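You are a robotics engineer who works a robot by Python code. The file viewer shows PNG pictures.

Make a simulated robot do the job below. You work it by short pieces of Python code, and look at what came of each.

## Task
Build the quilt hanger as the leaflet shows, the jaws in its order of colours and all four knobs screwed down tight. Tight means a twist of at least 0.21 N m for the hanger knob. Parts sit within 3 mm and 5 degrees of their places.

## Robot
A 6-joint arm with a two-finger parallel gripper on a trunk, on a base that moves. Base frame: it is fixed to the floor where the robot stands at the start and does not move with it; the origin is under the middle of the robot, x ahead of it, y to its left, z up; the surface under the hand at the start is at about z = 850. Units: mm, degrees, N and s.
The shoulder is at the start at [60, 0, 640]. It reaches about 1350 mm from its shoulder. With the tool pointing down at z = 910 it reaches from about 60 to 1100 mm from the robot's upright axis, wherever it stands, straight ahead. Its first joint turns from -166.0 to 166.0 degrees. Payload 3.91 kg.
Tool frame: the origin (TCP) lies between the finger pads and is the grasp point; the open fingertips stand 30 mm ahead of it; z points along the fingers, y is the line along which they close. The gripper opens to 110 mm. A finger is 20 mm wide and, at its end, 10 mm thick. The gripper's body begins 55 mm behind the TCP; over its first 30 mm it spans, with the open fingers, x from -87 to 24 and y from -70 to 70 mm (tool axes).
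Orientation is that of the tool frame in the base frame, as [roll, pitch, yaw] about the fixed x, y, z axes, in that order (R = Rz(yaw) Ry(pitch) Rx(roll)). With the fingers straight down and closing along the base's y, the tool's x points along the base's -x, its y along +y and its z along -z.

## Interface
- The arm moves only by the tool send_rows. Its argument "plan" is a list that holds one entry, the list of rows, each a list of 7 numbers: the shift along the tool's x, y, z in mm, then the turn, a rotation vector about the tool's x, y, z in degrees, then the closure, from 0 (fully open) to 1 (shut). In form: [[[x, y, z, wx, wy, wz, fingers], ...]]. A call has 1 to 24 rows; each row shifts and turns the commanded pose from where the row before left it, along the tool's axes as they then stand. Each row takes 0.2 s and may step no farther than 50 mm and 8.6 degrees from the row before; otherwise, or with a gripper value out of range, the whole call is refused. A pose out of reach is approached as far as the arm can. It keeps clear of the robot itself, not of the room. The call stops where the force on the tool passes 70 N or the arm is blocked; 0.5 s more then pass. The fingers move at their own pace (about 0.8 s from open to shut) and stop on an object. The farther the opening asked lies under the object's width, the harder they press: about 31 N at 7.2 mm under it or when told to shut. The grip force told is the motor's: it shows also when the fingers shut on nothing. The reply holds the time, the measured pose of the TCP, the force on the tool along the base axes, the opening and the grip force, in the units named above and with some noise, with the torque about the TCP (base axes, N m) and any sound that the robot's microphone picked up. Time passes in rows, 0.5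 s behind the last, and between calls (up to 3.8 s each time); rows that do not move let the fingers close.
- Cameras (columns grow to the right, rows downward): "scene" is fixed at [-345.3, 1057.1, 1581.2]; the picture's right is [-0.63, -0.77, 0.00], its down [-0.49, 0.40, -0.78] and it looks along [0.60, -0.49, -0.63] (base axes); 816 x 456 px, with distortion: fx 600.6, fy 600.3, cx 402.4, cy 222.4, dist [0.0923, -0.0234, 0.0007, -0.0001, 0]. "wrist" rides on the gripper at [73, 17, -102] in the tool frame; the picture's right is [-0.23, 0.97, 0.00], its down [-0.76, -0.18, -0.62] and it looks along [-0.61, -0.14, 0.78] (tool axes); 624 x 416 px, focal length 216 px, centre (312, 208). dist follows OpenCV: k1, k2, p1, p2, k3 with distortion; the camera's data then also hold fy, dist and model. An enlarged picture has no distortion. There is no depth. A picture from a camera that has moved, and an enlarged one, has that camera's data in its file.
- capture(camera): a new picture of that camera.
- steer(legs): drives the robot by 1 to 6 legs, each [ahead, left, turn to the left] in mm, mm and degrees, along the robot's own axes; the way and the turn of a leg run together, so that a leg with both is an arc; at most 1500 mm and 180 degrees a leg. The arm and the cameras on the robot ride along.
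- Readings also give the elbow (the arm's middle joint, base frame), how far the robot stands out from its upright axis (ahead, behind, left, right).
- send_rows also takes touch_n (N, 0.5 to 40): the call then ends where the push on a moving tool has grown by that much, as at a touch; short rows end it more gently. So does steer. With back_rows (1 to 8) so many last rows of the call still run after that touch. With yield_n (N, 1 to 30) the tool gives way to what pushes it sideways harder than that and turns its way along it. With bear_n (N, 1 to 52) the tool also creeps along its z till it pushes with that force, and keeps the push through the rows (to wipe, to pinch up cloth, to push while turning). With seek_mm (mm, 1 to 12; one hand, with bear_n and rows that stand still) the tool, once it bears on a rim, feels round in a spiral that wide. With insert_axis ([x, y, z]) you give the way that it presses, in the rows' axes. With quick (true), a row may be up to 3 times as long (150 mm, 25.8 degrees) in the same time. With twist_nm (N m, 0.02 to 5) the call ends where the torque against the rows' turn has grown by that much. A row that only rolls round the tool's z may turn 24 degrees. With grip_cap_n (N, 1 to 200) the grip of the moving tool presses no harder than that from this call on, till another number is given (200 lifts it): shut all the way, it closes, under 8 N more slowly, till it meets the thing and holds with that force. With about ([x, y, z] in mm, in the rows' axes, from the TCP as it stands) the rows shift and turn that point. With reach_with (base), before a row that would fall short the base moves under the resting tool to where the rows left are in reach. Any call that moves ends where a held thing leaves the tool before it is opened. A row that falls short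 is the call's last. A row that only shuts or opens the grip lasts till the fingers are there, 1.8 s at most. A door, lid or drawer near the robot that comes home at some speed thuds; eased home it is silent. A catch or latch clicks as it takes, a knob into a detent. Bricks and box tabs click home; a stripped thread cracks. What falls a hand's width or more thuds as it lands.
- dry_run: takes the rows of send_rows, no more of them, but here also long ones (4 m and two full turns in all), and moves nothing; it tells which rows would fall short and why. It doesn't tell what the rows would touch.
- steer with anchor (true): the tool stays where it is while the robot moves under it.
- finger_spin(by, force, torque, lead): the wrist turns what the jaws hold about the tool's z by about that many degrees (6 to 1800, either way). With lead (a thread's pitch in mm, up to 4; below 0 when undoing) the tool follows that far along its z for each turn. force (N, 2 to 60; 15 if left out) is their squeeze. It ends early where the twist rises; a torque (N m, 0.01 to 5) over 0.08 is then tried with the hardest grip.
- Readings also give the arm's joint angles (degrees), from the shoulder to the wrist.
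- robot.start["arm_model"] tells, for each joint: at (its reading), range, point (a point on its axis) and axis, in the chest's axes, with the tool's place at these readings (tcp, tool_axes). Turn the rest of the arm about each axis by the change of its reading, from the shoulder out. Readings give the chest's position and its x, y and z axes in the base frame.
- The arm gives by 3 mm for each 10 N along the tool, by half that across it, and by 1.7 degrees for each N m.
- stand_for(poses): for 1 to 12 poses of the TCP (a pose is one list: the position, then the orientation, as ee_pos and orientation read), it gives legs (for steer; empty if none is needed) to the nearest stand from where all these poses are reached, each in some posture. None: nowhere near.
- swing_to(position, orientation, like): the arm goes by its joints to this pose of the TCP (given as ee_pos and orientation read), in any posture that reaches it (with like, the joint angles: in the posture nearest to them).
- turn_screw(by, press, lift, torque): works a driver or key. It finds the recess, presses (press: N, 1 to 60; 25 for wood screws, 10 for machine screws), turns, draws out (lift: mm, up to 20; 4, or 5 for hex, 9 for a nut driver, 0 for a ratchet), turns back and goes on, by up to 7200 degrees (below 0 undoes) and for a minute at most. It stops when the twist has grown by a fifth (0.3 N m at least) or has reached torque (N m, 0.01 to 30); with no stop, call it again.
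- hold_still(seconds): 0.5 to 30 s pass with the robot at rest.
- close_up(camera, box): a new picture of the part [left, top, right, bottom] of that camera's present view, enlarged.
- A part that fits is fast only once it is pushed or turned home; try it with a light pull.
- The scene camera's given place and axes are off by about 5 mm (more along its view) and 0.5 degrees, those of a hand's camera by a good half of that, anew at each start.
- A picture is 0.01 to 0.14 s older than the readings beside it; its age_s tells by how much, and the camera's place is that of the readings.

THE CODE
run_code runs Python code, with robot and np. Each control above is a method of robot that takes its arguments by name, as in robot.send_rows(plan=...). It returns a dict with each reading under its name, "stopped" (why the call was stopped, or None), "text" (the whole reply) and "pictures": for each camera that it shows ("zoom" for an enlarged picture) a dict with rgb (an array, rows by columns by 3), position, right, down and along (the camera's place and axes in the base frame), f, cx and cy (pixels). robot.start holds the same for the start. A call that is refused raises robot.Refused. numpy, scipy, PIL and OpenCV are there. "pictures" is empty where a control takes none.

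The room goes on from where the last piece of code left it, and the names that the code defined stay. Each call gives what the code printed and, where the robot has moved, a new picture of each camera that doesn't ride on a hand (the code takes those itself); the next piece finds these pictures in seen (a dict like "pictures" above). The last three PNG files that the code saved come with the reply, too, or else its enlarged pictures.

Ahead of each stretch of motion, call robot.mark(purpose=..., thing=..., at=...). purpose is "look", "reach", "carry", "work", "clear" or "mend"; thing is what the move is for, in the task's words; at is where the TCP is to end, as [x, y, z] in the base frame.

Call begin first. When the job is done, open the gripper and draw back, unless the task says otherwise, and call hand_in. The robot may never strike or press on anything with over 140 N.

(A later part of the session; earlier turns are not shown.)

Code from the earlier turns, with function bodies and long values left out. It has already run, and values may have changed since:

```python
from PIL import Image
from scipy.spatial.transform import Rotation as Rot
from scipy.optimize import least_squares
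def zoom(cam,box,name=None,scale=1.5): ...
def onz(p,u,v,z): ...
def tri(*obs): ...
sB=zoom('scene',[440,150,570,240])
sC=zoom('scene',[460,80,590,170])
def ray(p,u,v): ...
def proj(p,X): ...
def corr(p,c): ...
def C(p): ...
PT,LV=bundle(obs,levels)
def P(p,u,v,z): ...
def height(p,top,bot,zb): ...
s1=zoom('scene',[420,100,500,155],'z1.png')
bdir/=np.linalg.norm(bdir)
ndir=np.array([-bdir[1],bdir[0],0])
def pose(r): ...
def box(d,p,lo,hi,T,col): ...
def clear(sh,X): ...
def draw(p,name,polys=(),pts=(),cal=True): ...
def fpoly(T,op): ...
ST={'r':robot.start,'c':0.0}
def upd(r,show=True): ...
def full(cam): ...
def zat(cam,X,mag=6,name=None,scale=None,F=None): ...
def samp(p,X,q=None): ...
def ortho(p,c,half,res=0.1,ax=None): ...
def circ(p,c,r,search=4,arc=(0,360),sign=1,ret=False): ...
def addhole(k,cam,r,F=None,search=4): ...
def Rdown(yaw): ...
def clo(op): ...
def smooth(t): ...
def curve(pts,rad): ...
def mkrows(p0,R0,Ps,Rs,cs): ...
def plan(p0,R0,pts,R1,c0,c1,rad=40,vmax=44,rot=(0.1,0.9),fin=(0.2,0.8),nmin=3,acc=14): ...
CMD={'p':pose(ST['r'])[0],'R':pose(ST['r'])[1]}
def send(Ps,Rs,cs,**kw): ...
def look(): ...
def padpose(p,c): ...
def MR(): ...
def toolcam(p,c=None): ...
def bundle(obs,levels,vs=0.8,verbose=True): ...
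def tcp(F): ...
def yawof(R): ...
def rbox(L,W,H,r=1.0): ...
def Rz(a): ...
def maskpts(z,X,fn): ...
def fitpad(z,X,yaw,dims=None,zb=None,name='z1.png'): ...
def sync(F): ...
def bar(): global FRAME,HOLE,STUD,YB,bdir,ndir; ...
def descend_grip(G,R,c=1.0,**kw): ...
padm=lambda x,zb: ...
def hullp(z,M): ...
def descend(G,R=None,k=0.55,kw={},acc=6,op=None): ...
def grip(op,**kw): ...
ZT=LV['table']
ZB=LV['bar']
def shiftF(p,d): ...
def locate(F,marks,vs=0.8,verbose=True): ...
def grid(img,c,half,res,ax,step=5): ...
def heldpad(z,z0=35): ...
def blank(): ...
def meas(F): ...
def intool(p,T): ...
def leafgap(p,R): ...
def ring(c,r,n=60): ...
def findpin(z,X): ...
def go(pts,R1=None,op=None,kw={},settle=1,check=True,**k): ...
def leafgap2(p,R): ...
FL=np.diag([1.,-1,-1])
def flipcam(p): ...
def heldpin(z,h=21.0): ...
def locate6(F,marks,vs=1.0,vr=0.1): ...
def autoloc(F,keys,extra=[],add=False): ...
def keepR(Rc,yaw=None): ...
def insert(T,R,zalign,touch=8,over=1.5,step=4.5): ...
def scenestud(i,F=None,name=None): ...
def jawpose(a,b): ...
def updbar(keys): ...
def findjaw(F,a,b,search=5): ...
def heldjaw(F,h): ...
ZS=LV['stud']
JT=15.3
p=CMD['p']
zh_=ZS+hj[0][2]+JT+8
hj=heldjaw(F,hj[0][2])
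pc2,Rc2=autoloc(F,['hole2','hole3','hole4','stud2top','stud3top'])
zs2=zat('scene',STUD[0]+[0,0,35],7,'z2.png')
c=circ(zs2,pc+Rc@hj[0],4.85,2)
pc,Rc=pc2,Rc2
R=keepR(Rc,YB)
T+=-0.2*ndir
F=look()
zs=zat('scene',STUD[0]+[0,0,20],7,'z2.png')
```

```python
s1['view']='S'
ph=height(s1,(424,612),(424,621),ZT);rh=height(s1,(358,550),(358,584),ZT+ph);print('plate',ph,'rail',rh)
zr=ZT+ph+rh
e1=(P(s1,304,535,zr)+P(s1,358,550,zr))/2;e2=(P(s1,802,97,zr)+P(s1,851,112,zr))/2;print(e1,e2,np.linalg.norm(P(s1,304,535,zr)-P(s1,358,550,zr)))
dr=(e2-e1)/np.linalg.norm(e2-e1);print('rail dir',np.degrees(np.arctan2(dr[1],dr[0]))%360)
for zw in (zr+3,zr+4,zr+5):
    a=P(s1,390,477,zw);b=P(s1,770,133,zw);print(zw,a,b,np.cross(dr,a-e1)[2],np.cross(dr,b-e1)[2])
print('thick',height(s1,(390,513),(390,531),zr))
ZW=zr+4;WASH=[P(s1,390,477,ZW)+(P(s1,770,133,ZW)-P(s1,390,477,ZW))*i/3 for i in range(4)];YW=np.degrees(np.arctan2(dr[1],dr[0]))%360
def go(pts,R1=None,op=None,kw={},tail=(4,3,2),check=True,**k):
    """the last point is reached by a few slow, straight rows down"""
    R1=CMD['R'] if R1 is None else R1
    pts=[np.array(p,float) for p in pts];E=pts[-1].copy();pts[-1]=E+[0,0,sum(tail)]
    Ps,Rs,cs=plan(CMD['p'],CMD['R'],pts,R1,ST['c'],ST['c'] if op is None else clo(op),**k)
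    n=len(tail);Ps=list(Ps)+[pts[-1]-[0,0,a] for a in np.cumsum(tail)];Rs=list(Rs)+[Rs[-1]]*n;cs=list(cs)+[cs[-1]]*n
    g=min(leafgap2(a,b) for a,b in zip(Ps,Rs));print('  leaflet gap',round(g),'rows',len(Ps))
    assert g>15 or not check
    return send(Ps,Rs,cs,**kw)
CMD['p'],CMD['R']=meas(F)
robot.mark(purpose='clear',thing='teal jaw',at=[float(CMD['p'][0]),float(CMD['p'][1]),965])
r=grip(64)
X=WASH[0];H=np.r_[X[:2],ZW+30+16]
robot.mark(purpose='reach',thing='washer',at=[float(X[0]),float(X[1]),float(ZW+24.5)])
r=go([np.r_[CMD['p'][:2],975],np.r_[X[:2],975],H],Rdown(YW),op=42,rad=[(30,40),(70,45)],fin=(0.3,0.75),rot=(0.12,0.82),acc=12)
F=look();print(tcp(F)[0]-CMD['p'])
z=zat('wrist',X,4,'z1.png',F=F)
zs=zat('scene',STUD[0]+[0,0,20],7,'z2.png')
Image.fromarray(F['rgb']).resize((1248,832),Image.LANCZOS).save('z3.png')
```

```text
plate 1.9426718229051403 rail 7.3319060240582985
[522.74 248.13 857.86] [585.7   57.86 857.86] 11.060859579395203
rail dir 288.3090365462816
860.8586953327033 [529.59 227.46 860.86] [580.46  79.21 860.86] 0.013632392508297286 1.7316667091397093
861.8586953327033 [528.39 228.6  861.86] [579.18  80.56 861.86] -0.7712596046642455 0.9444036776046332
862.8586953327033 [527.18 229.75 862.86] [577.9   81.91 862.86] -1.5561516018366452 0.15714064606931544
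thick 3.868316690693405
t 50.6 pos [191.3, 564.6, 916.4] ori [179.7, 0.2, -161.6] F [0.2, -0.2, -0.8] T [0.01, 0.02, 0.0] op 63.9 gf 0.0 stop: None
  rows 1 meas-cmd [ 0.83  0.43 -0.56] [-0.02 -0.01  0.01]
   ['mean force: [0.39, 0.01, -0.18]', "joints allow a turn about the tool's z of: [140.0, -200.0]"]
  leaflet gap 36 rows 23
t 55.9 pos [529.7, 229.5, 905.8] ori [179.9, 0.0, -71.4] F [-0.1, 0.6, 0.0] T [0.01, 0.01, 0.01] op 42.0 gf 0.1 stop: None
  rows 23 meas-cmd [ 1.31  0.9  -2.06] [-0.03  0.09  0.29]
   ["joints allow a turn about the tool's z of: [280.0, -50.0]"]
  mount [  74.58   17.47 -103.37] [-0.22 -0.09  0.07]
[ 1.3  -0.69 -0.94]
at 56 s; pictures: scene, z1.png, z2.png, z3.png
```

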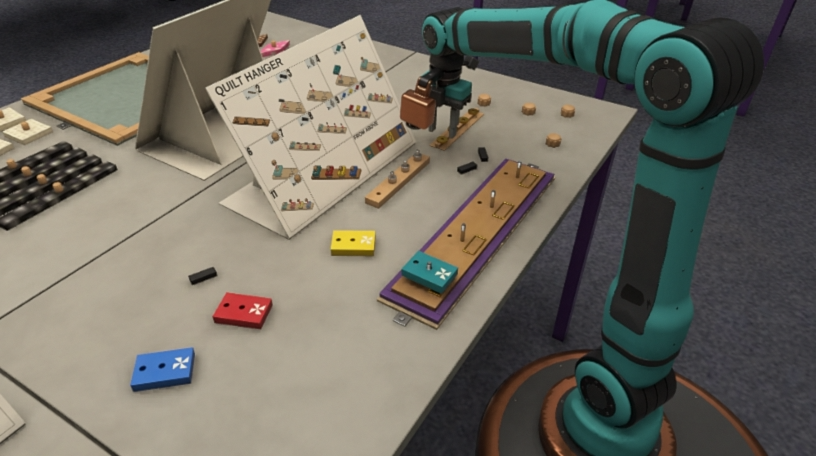

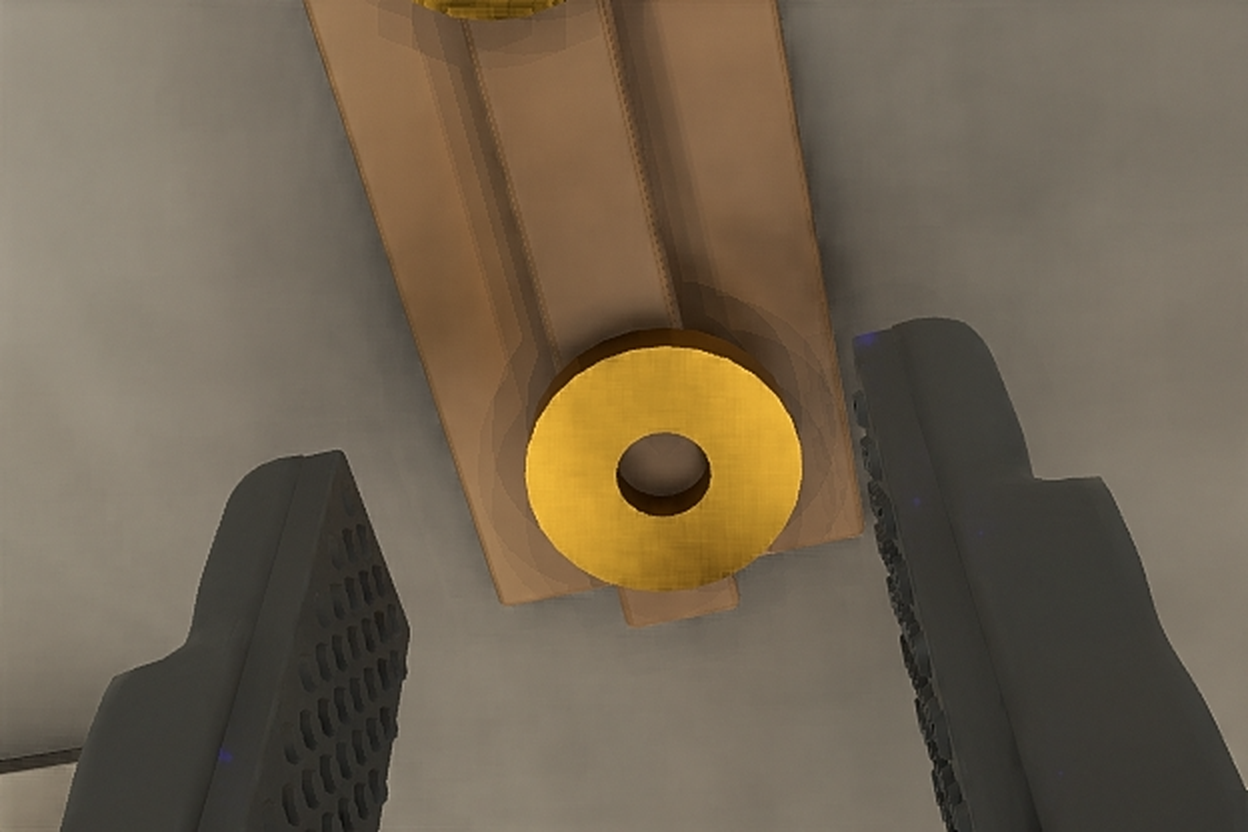

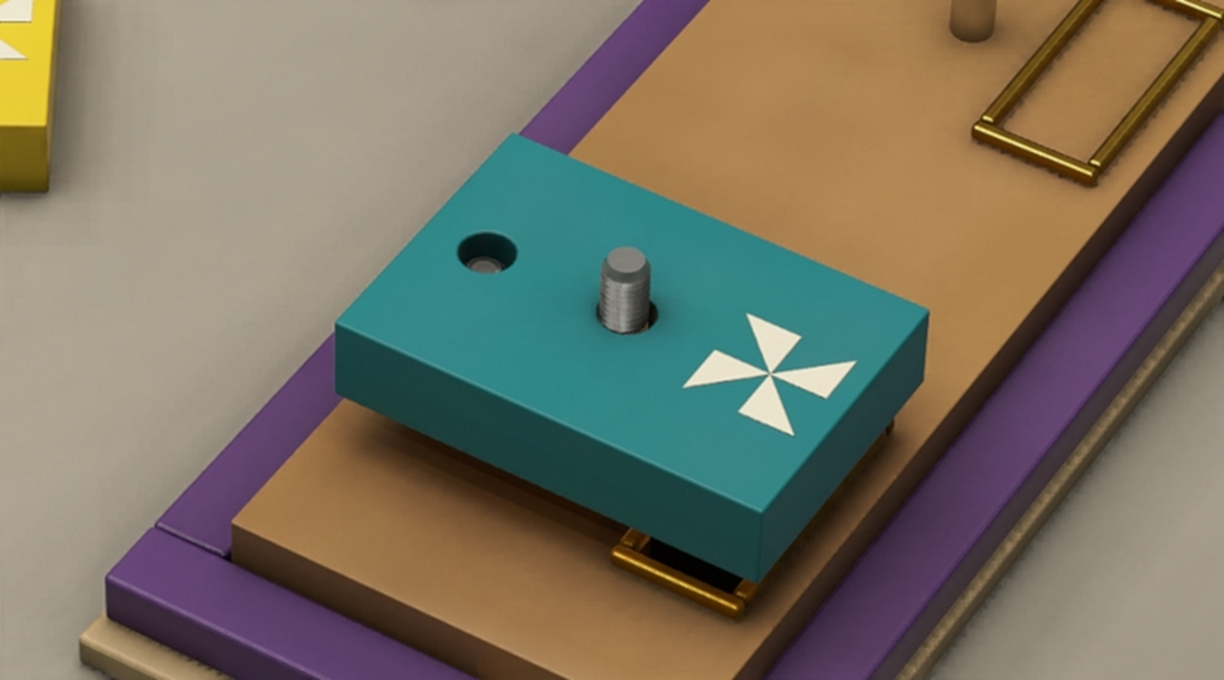

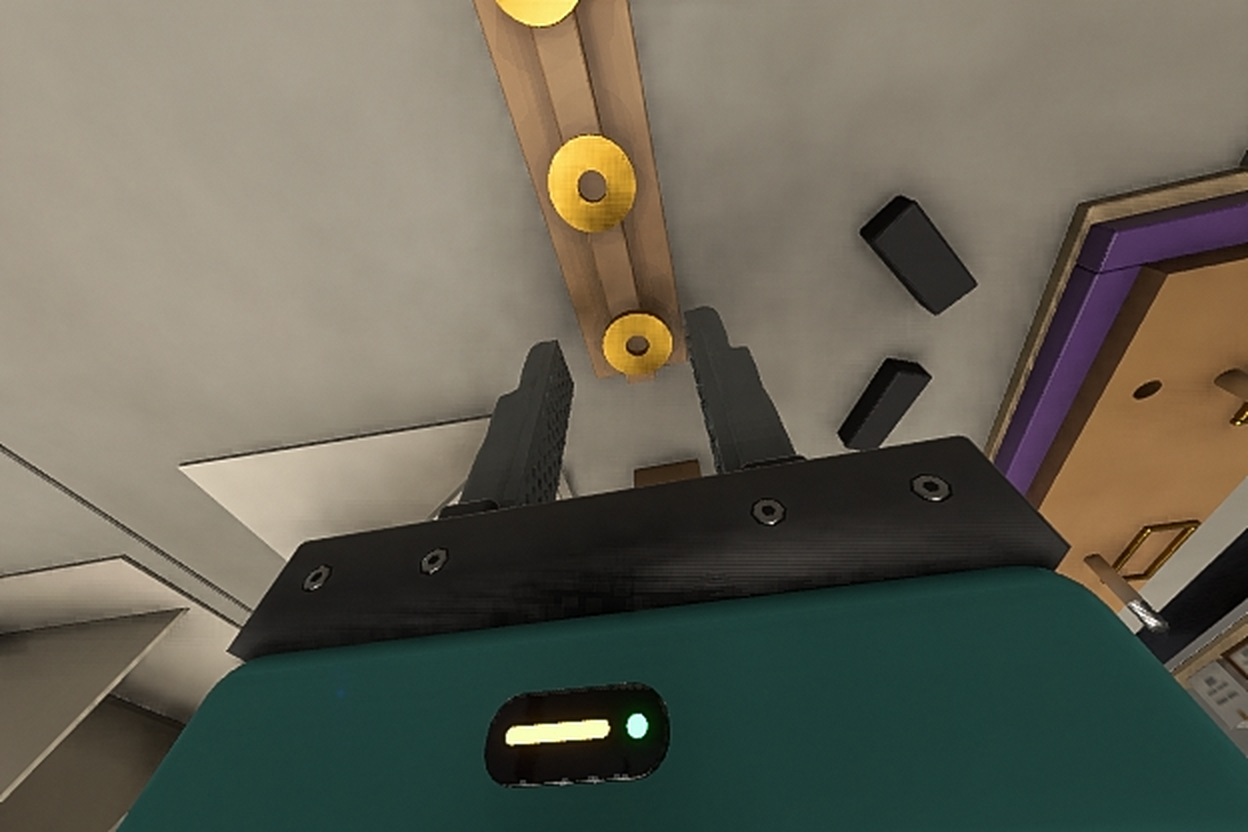

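```python
def findwasher(z,X,search=5,full=True):
    c=circ(z,X,13,search,sign=-1);h=circ(z,c[0],4.4,1,sign=1);print('washer',c,h);return c[0],c[1]
c,rw=findwasher(z,X)
cs_=circ(s1,X,13,2,arc=(-100,100),sign=0);print('scene',cs_, circ(s1,X,4.4,2,sign=0),circ(s1,WASH[3],13,2,sign=0),circ(s1,WASH[3],4.4,2,sign=0))
print(tri((C(z),*proj(C(z),c)),(C(s1),390,477)))
zw2=zat('wrist',WASH[1],4,F=F);c2,_=findwasher(zw2,WASH[1])
for n in 'CD':
    Xp,yp=padpose(*{'C':(sB,[(255,130),(375,86),(405,106),(285,153)]),'D':(sC,[(262,507),(313,505),(339,581),(285,584)])}[n])
    zz_=zat('wrist',Xp,4,F=F);fitpad(zz_,Xp,yp,name='z3.png')
print(tcp(F)[0],pose(ST['r'])[0],CMD['p'])
```

```text
washer (array([524.45, 234.07, 861.86]), np.float64(13.16036730076625), 0.03250053940133668) (array([524.45, 234.08, 861.86]), np.float64(4.513169028046444), 0.016946062482795288)
scene (array([528.28, 228.6 , 861.86]), np.float64(13.004020412887638), 0.05472963652689877) (array([528.29, 228.61, 861.86]), np.float64(4.422290365687743), 0.039983983684902746) (array([578.95,  80.68, 861.86]), np.float64(12.959717123826536), 0.06556641470386815) (array([579.04,  80.63, 861.86]), np.float64(4.408644552146426), 0.06916126688603796)
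(array([524.66, 232.25, 865.02]), [0.09, 0.09])
washer (array([544.05, 181.09, 861.86]), np.float64(13.131605542159903), 0.03501316644286234) (array([544.04, 181.09, 861.86]), np.float64(4.5122510359933825), 0.009011621305186068)
pad [412.18 259.69 173.96  43.45  15.66  11.14] rms 3.1
pad [429.3  194.92 236.07  43.09  15.6   11.85] rms 0.66
[529.69 227.92 906.92] [529.7 229.5 905.8] [528.39 228.6  907.86]
at 56 s; pictures: z3.png
```

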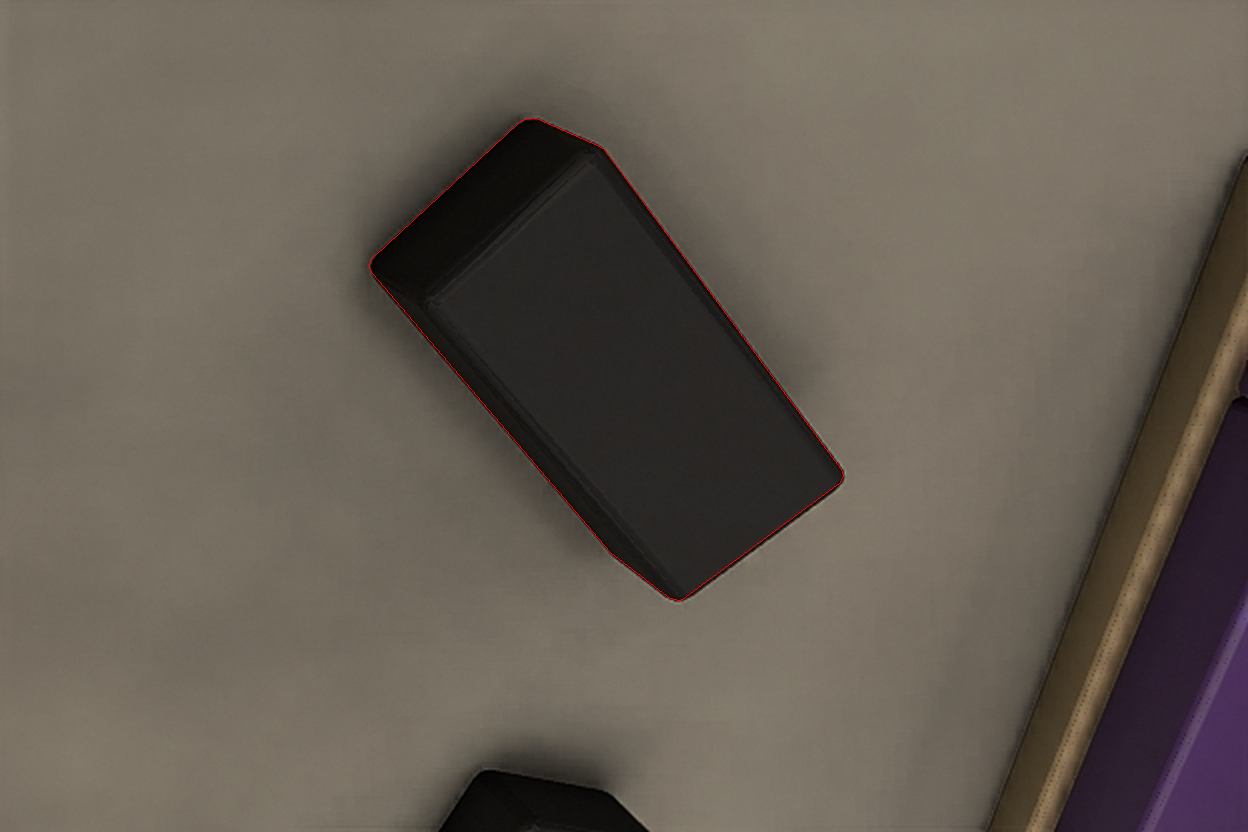

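```python
ZW=864.2;RW=12.96
c,rw=findwasher(z,P(z,*proj(C(z),c),ZW),2)
WASH=[P(s1,390,477,864.8)+(P(s1,770,133,864.8)-P(s1,390,477,864.8))*i/3 for i in range(4)]
sync(F);G=np.r_[c[:2],ZW+24.3]
r=descend(G,Rdown(YW),kw=dict(touch_n=4),acc=4,k=0.45)
F=look();print(tcp(F)[0]-CMD['p'])
def washertool(F,h=24.3,name='z1.png',arc=None,search=3):
    p,R=tcp(F);z=zat('wrist',p+R@[0,0,h],5,F=F);q=flipcam(z)
    i=circ(q,[0,0,-h],4.45,search,sign=1);o=circ(q,i[0],RW,0.8,sign=-1,arc=arc or (0,360))
    cam=C(q)['position'];Xt=cam+(i[0]-cam)*RW/o[1]
    print('washer in tool',FL@i[0],round(i[1],2),round(i[2],3),'outer',FL@o[0],round(o[1],2),round(o[2],3),'-> by size',FL@Xt)
    draw(q,name,[(ring(i[0],i[1]),'red'),(ring(o[0],o[1]),'red')]);return FL@i[0],FL@Xt
a,wt=washertool(F)
zs=zat('scene',c,10,'z2.png')
```

```text
washer (array([524.65, 232.77, 864.2 ]), np.float64(12.946791393148938), 0.035294176642789665) (array([524.65, 232.78, 864.2 ]), np.float64(4.441394003547073), 0.005481072971519563)
t 57.4 pos [524.0, 234.7, 888.0] ori [179.9, 0.0, -71.4] F [-0.4, 0.2, 0.1] T [-0.01, -0.01, -0.01] op 42.0 gf 0.0 stop: None
  rows 5 meas-cmd [-0.65  1.93 -0.5 ] [-0.03  0.09  0.29]
   ["joints allow a turn about the tool's z of: [280.0, -60.0]"]
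  mount [  74.17   16.81 -102.67] [-0.13 -0.09  0.21]
[ 0.17  1.01 -0.05]
washer in tool [ 0.61  0.22 24.3 ] 4.47 0.003 outer [ 0.6   0.21 24.3 ] 13.03 0.033 -> by size [ 0.99  0.31 23.64]
at 57 s; pictures: scene, z1.png, z2.png
```

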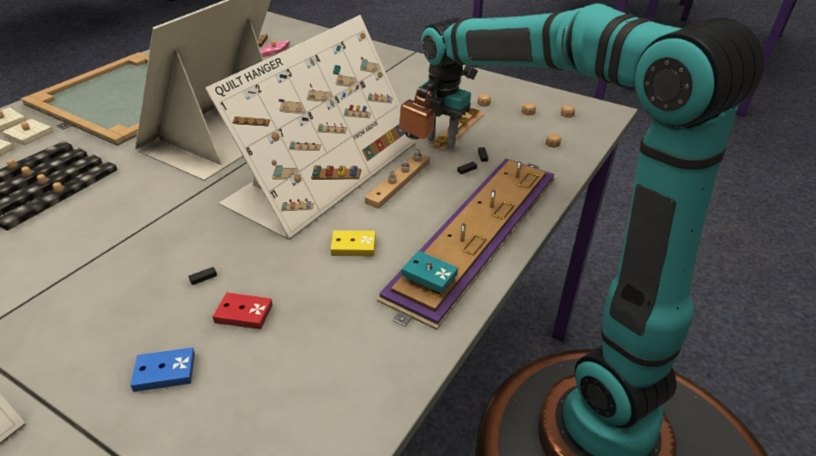

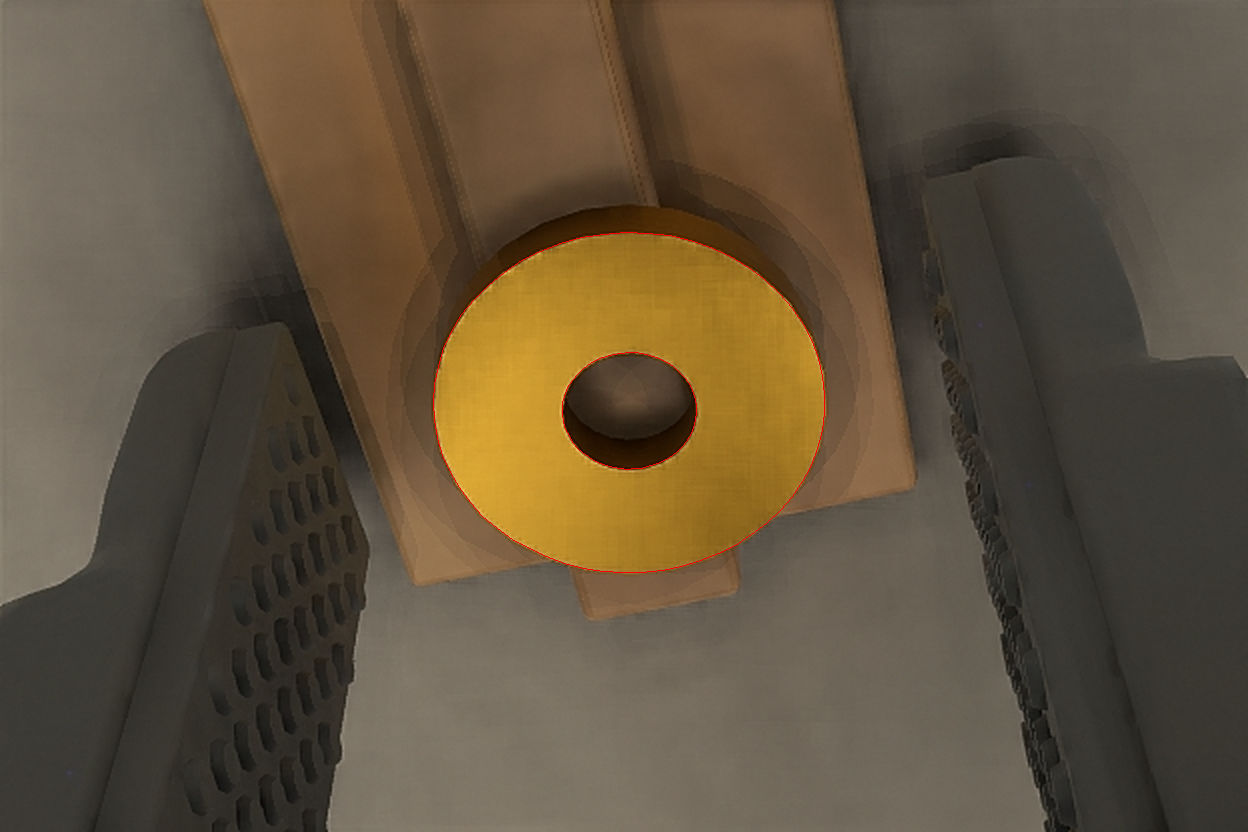

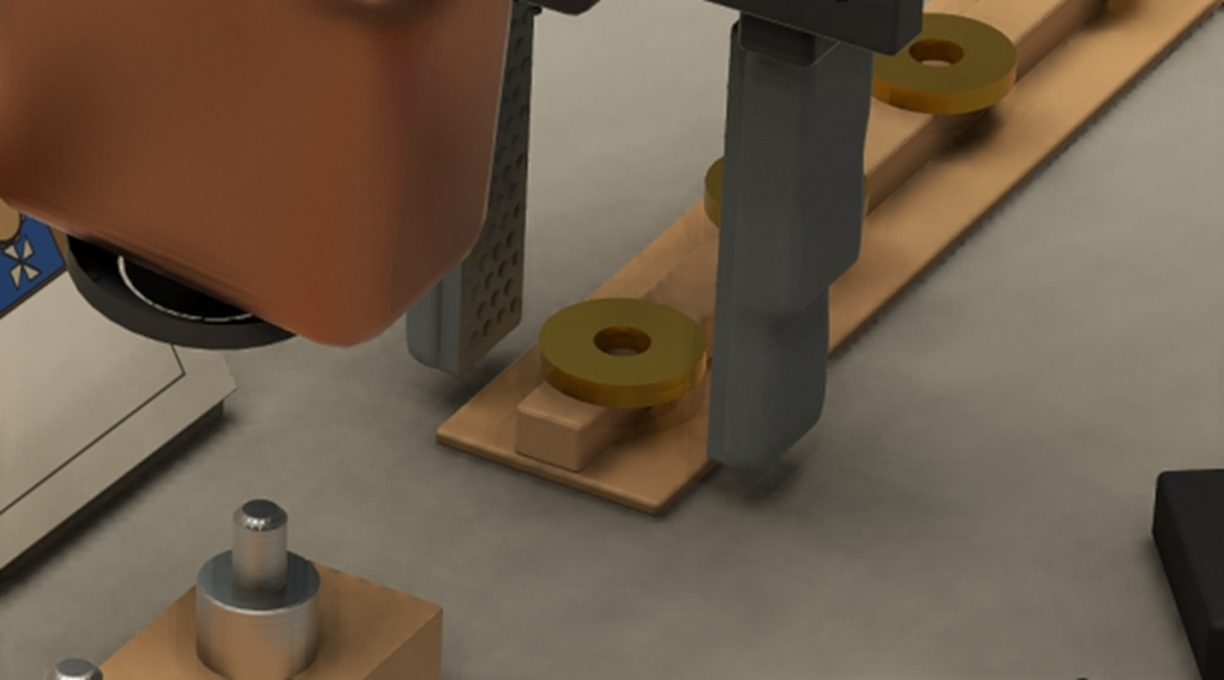

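```python
r=grip(20);F=look();a,wt=washertool(F,23.9,'z3.png',arc=(-60,35))
assert 22<r['opening']<27
CMD['p']=0.5*(CMD['p']+meas(F)[0])
ZJ=ZB+11.5+JT
T=np.r_[STUD[0][:2],ZJ+30]
robot.mark(purpose='carry',thing='washer',at=list(map(float,T)))
p=CMD['p']
r=go([np.r_[p[:2],978],np.r_[T[:2],978],np.r_[T[:2],ZS+28+8]],Rdown(YB),rad=[(65,70),(50,20)],rot=(0.2,0.9),acc=13)
F=look();print(tcp(F)[0]-CMD['p'])
updbar(['hole2','hole3','hole4','stud2top','stud3top','stud4top'])
pc,Rc=autoloc(F,['hole2','hole3','hole4','stud2top','stud3top']);print(pc-CMD['p'],yawof(Rc),Rc[:,2]*57.3)
a,wt=washertool(F,23.9,'z1.png',arc=(-60,35))
zs=zat('scene',STUD[0]+[0,0,40],10,'z2.png')
```

```text
t 58.5 pos [523.5, 236.0, 886.7] ori [-179.9, -0.4, -72.0] F [-0.2, 0.1, 0.5] T [0.0, 0.03, 0.0] op 25.4 gf 18.3 stop: None
  rows 1 meas-cmd [-1.15  3.23 -1.8 ] [-0.35 -0.22 -0.31]
   ['mean force: [0.33, 0.09, -0.02]', "joints allow a turn about the tool's z of: [280.0, -60.0]"]
  mount [  74.6    17.09 -103.91] [-0.25 -0.12  0.1 ]
washer in tool [ 0.86 -0.21 23.9 ] 4.48 0.035 outer [ 0.92 -0.07 23.9 ] 12.97 0.042 -> by size [ 0.95 -0.19 23.76]
  leaflet gap 29 rows 23
t 63.5 pos [193.7, 565.7, 945.4] ori [-179.9, -0.3, -161.9] F [-0.2, 0.6, 0.9] T [0.01, 0.01, 0.01] op 25.4 gf 18.3 stop: None
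  rows 23 meas-cmd [ 1.61  2.22 -1.33] [-0.19  0.25 -0.01]
   ["joints allow a turn about the tool's z of: [140.0, -200.0]"]
  mount [  72.77   16.38 -102.75] [-0.21 -0.09  0.03]
[ 2.08  1.8  -0.83]
    hole2 [ 0.03 -0.26] 4.43 0.031 True
    hole3 [ 0.06 -0.07] 4.44 0.039 True
    hole4 [0.07 0.09] 4.4 0.038 True
    stud2top [-0.34  2.09] 2.65 0.254 False
    stud3top [ 0.27 -0.46] 2.97 0.032 True
    stud4top [ 0.52 -0.72] 2.96 0.04 True
  bar [ 0.   -0.28  0.09] [-0.02 -0.02  0.11 -0.15  0.27 -0.25 -0.09  0.19 -0.16  0.51]
    hole2 [0.7  1.14] 4.47 0.028 True
    hole3 [0.49 1.28] 4.45 0.03 True
    hole4 [0.18 1.72] 4.39 0.044 True
    stud2top [0.76 0.96] 2.98 0.006 True
    stud3top [0.59 0.99] 2.97 0.036 True
  locate [-0.44 -0.96 -0.71 -0.13 -0.02 -0.01] res [ 0.   0.  -0.6  0.3 -0.3  0.4 -0.2 -0.3  0.9 -0.3]
[ 1.69  0.6  -1.52] 198.09872564856803 [ -0.2   -0.27 -57.3 ]
washer in tool [ 0.71 -0.24 23.9 ] 4.51 0.07 outer [ 0.3   0.04 23.9 ] 13.14 0.134 -> by size [ 1.68 -0.01 22.23]
at 63 s; pictures: scene, z3.png, z1.png, z2.png
```

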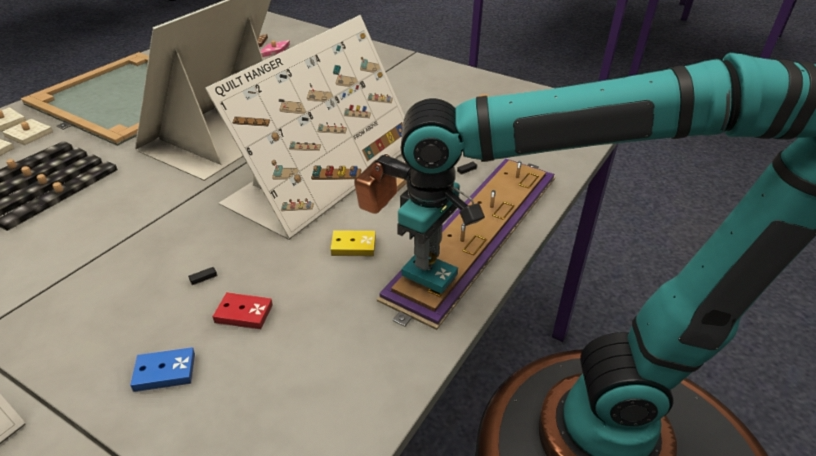

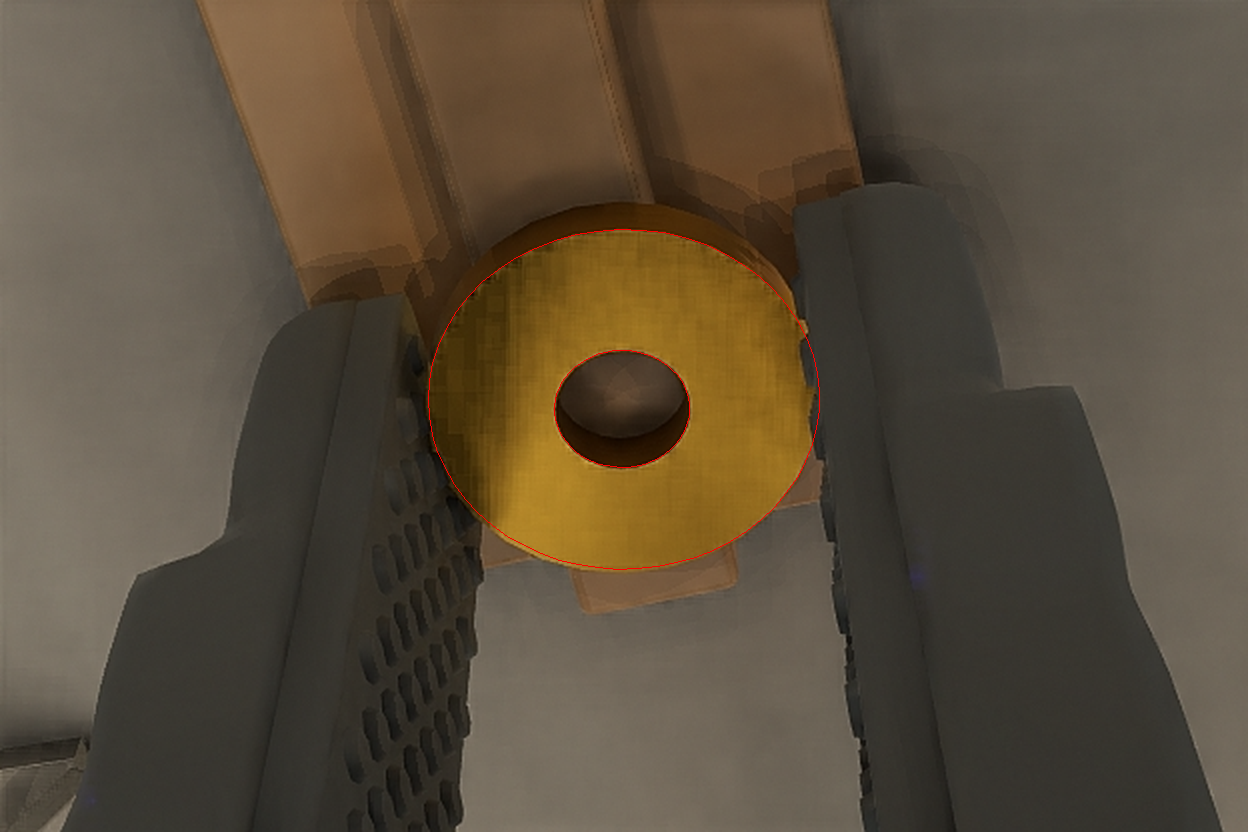

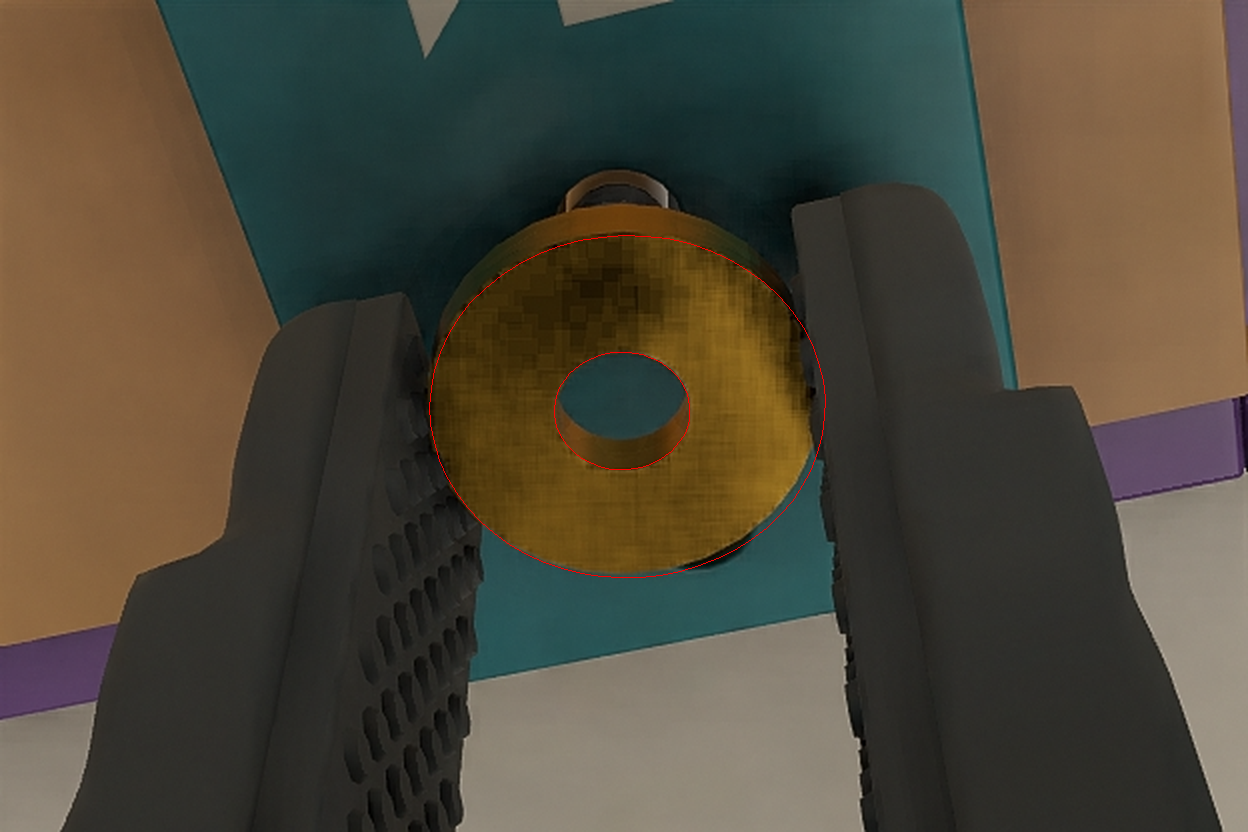

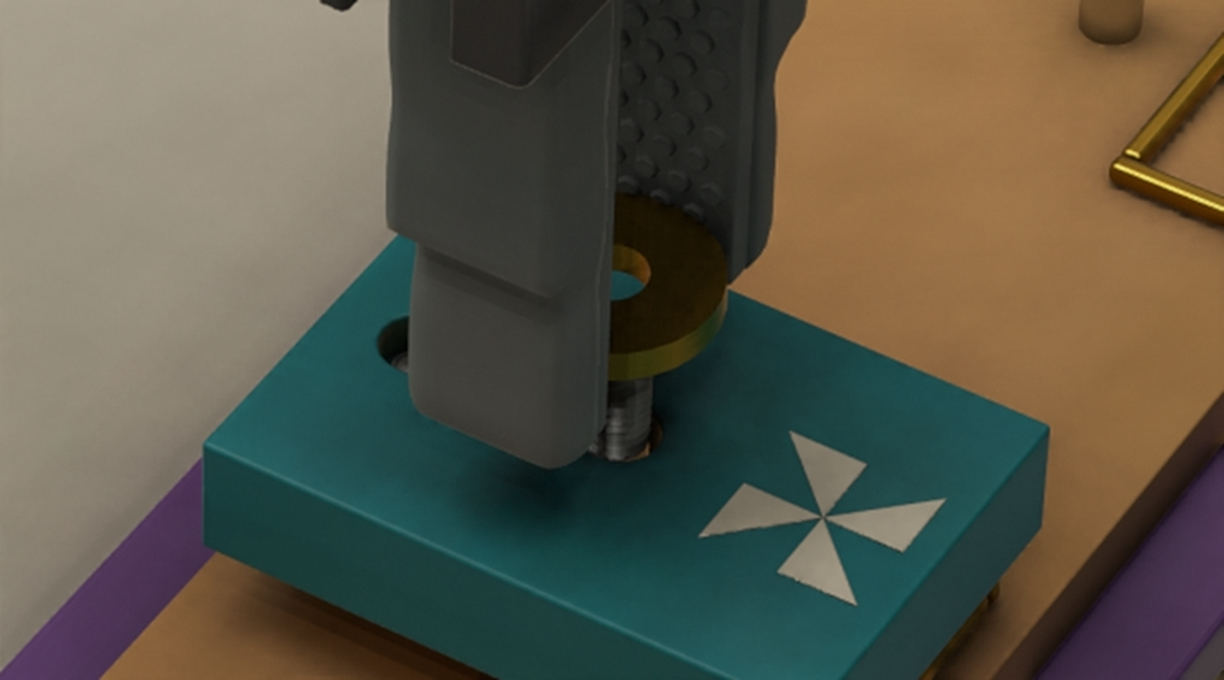

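```python
def posed(z,F,pc,Rc):
    """picture with the located pose, already corrected"""
    q=toolcam(z);o=dict(z);o['position']=pc+Rc@q['position']
    for k in('right','down','along'): o[k]=Rc@q[k]
    return o
wh=np.array([0.8,-0.22,23.9]);Wc=pc+Rc@wh
print('washer',Wc,'stud',STUD[0],'d n,b',(Wc-STUD[0])@ndir,(Wc-STUD[0])@bdir)
z=zat('wrist',Wc-[0,0,12],6,F=F)
S0=np.r_[STUD[0][:2],0]
draw(posed(z,F,pc,Rc),'z1.png',[(ring(S0+[0,0,h],rr),'red') for h,rr in((ZJ,3.97),(ZS,2.97),(ZS-12,3.97))]+[(ring(Wc,4.47),'lime')],cal=False)
draw(zs,'z2.png',[(ring(S0+[0,0,h],rr),'red') for h,rr in((ZJ,3.97),(ZS,2.97))]+[(ring(Wc,4.47),'lime'),(ring(Wc,RW),'lime')])
```

```text
washer [193.   563.52 921.31] stud [191.14 563.14 871.87] d n,b 1.8817380979989708 0.22164428037409
at 63 s; pictures: z1.png, z2.png
```

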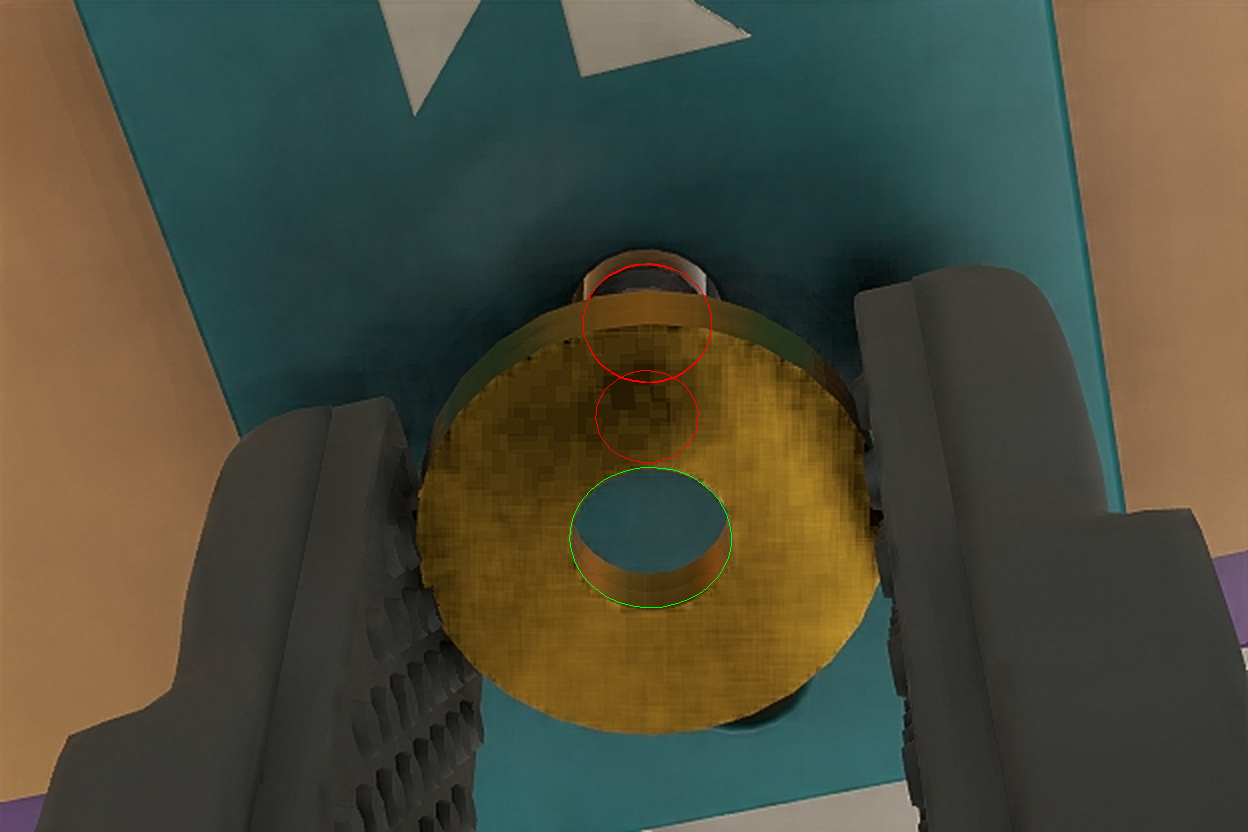

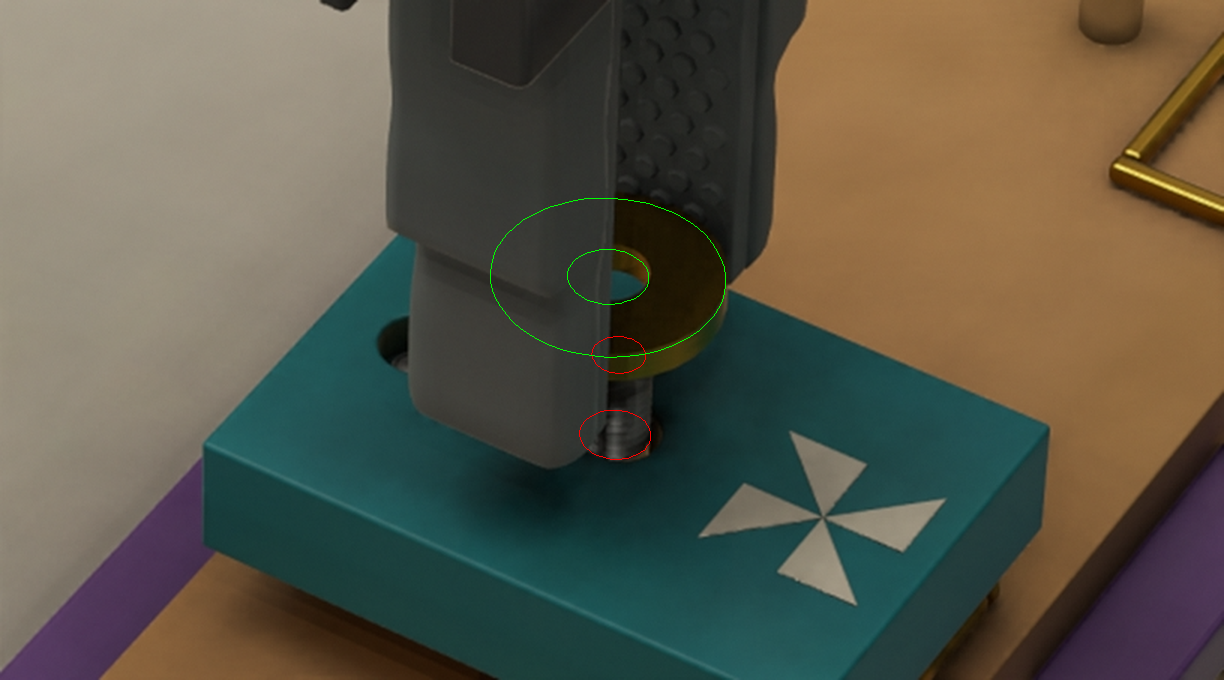

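```python
CMD['p'],CMD['R']=pc,Rc
T=STUD[0]-Rc@(wh+[0,0,3]);T[2]=ZJ+30.3
r=insert(T,Rc,ZS+28+1.5,touch=5,over=0,step=2)
F=look();print(tcp(F)[0]-CMD['p'],meas(F)[0][2]-T[2])
z=zat('wrist',STUD[0]+[0,0,32],5,'z1.png',F=F)
zs=zat('scene',STUD[0]+[0,0,30],10,'z2.png')
```

```text
t 65.3 pos [191.0, 564.7, 936.6] ori [-179.9, -0.2, -161.8] F [1.1, -0.4, 0.4] T [-0.02, -0.04, -0.01] op 25.4 gf 18.2 stop: stopped in row 7: the force on the tool changed by as much as was asked; the commanded pose now lies on the row's line, as far along as the tool got
  rows 7 meas-cmd [-0.93  0.98  7.68] [ 0.11 -0.04  0.1 ]
   ["joints allow a turn about the tool's z of: [140.0, -200.0]", "stopped in row 7: the force on the tool changed by as much as was asked; the commanded pose now lies on the row's line, as far along as the tool got"]
  mount [  72.5    17.96 -102.98] [-0.06 -0.02  0.05]
[-0.73  1.83  8.36] 8.118553928289884
at 65 s; pictures: scene, z1.png, z2.png
```

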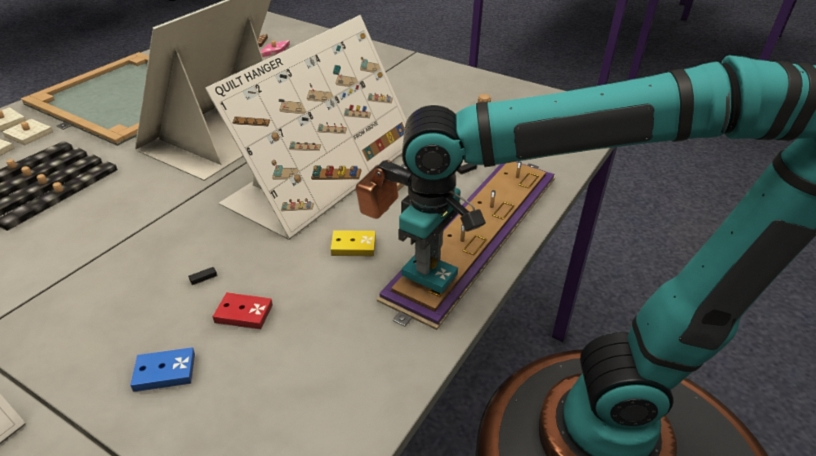

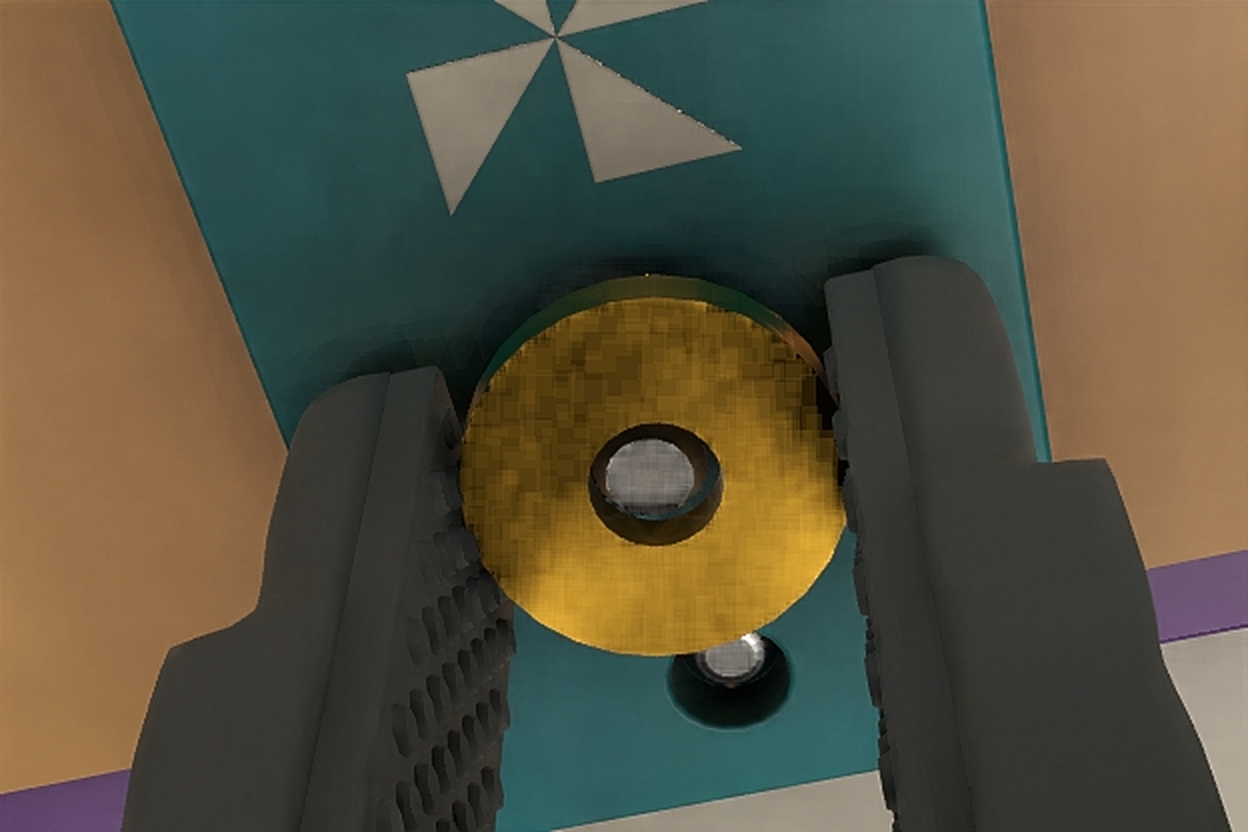

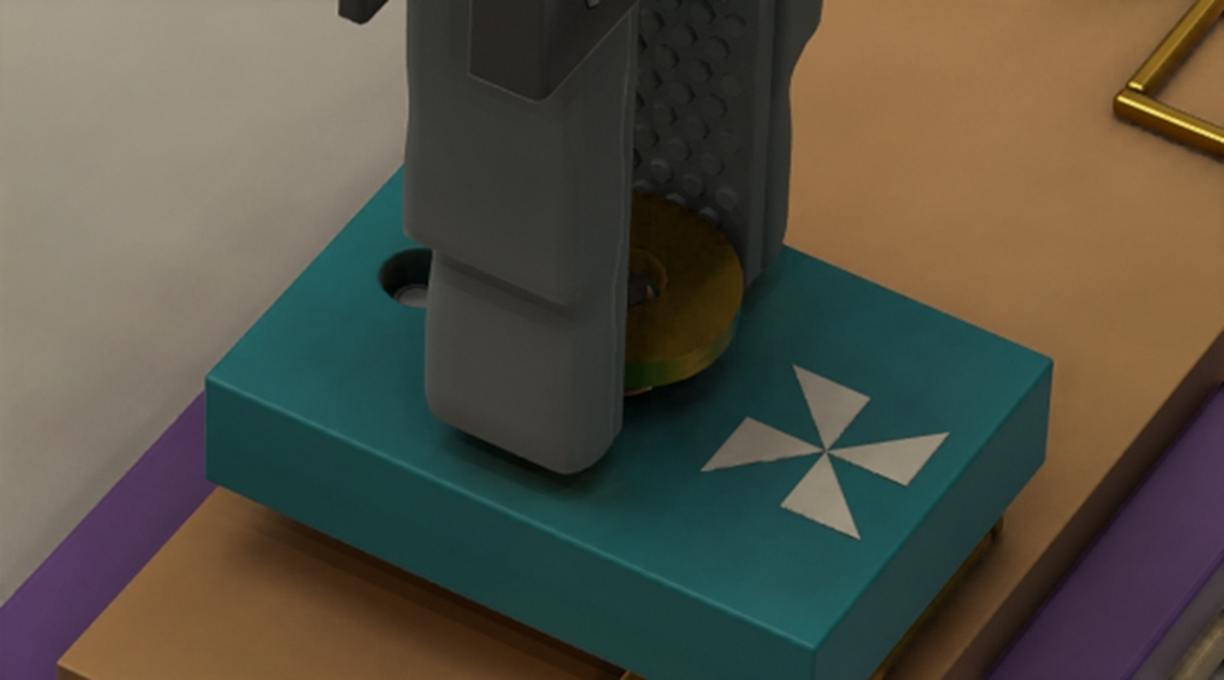

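```python
pc,Rc=autoloc(F,['hole2','hole3','hole4','stud2top','stud3top']);print(pc-T,yawof(Rc),Rc[:,2]*57.3,'stud in tool',Rc.T@(np.r_[STUD[0][:2],ZS]-pc))
q=flipcam(z);h=pc[2]-ZS
st=circ(q,[0,0,-h],2.97,2,sign=-1);print('stud',FL@st[0],st[1:])
# washer tilt from outer rim points
pts=[(655,298),(655,657),(462,480),(560,322),(760,320),(540,620),(780,610),(500,372),(475,545)]
hole=[(656,423),(656,546),(589,484),(723,484)]
qc=C(q)
def f(x):
    Rw=Rot.from_euler('y',x[3],degrees=True).as_matrix();n=Rw[:,2];r_=[]
    for L,rad in((pts,RW),(hole,4.47)):
        for u,v in L:
            o,d=ray(qc,u,v);X_=o+d*((x[:3]-o)@n)/(d@n);r_.append(np.linalg.norm(X_-x[:3])-rad)
    return r_
s=least_squares(f,[0.8,0.2,-23.9,0]);print(FL@s.x[:3],s.x[3],np.round(s.fun,2))
updbar(['hole2','hole3','hole4'])
```

```text
hole2 [0.49 1.39] 4.48 0.035 True
    hole3 [0.71 1.18] 4.46 0.02 True
    stud2top [0.61 1.15] 2.98 0.003 True
    stud3top [0.89 0.67] 2.98 0.04 True
  locate [ 0.06 -1.52 -0.7  -0.02 -0.01 -0.07] res [-0.1  0.4 -1.3  0.2  0.1 -0.2  0.6 -0.3]
[-0.64  0.18  7.67] 198.12158701964702 [ -0.13  -0.29 -57.3 ] stud in tool [ 0.28 -0.58 25.87]
stud [ 0.2  -0.79 25.87] (np.float64(3.011048701235802), 0.038391847366215925)
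[ 0.67 -0.21 23.95] 6.1642410296513415 [-0.03  0.15 -0.04 -0.11  0.33  0.07 -0.34 -0.16  0.12 -0.04  0.03 -0.01 -0.01]
    hole2 [-0.09 -0.15] 4.43 0.033 True
    hole3 [ 0.03 -0.07] 4.42 0.039 True
    hole4 [0.05 0.12] 4.4 0.04 True
  bar [-0.1  -0.08  0.05] [-0.    0.08 -0.04  0.02  0.04 -0.13]
at 65 s; pictures: 273_zoom.png, 274_zoom.png, 275_zoom.png
```

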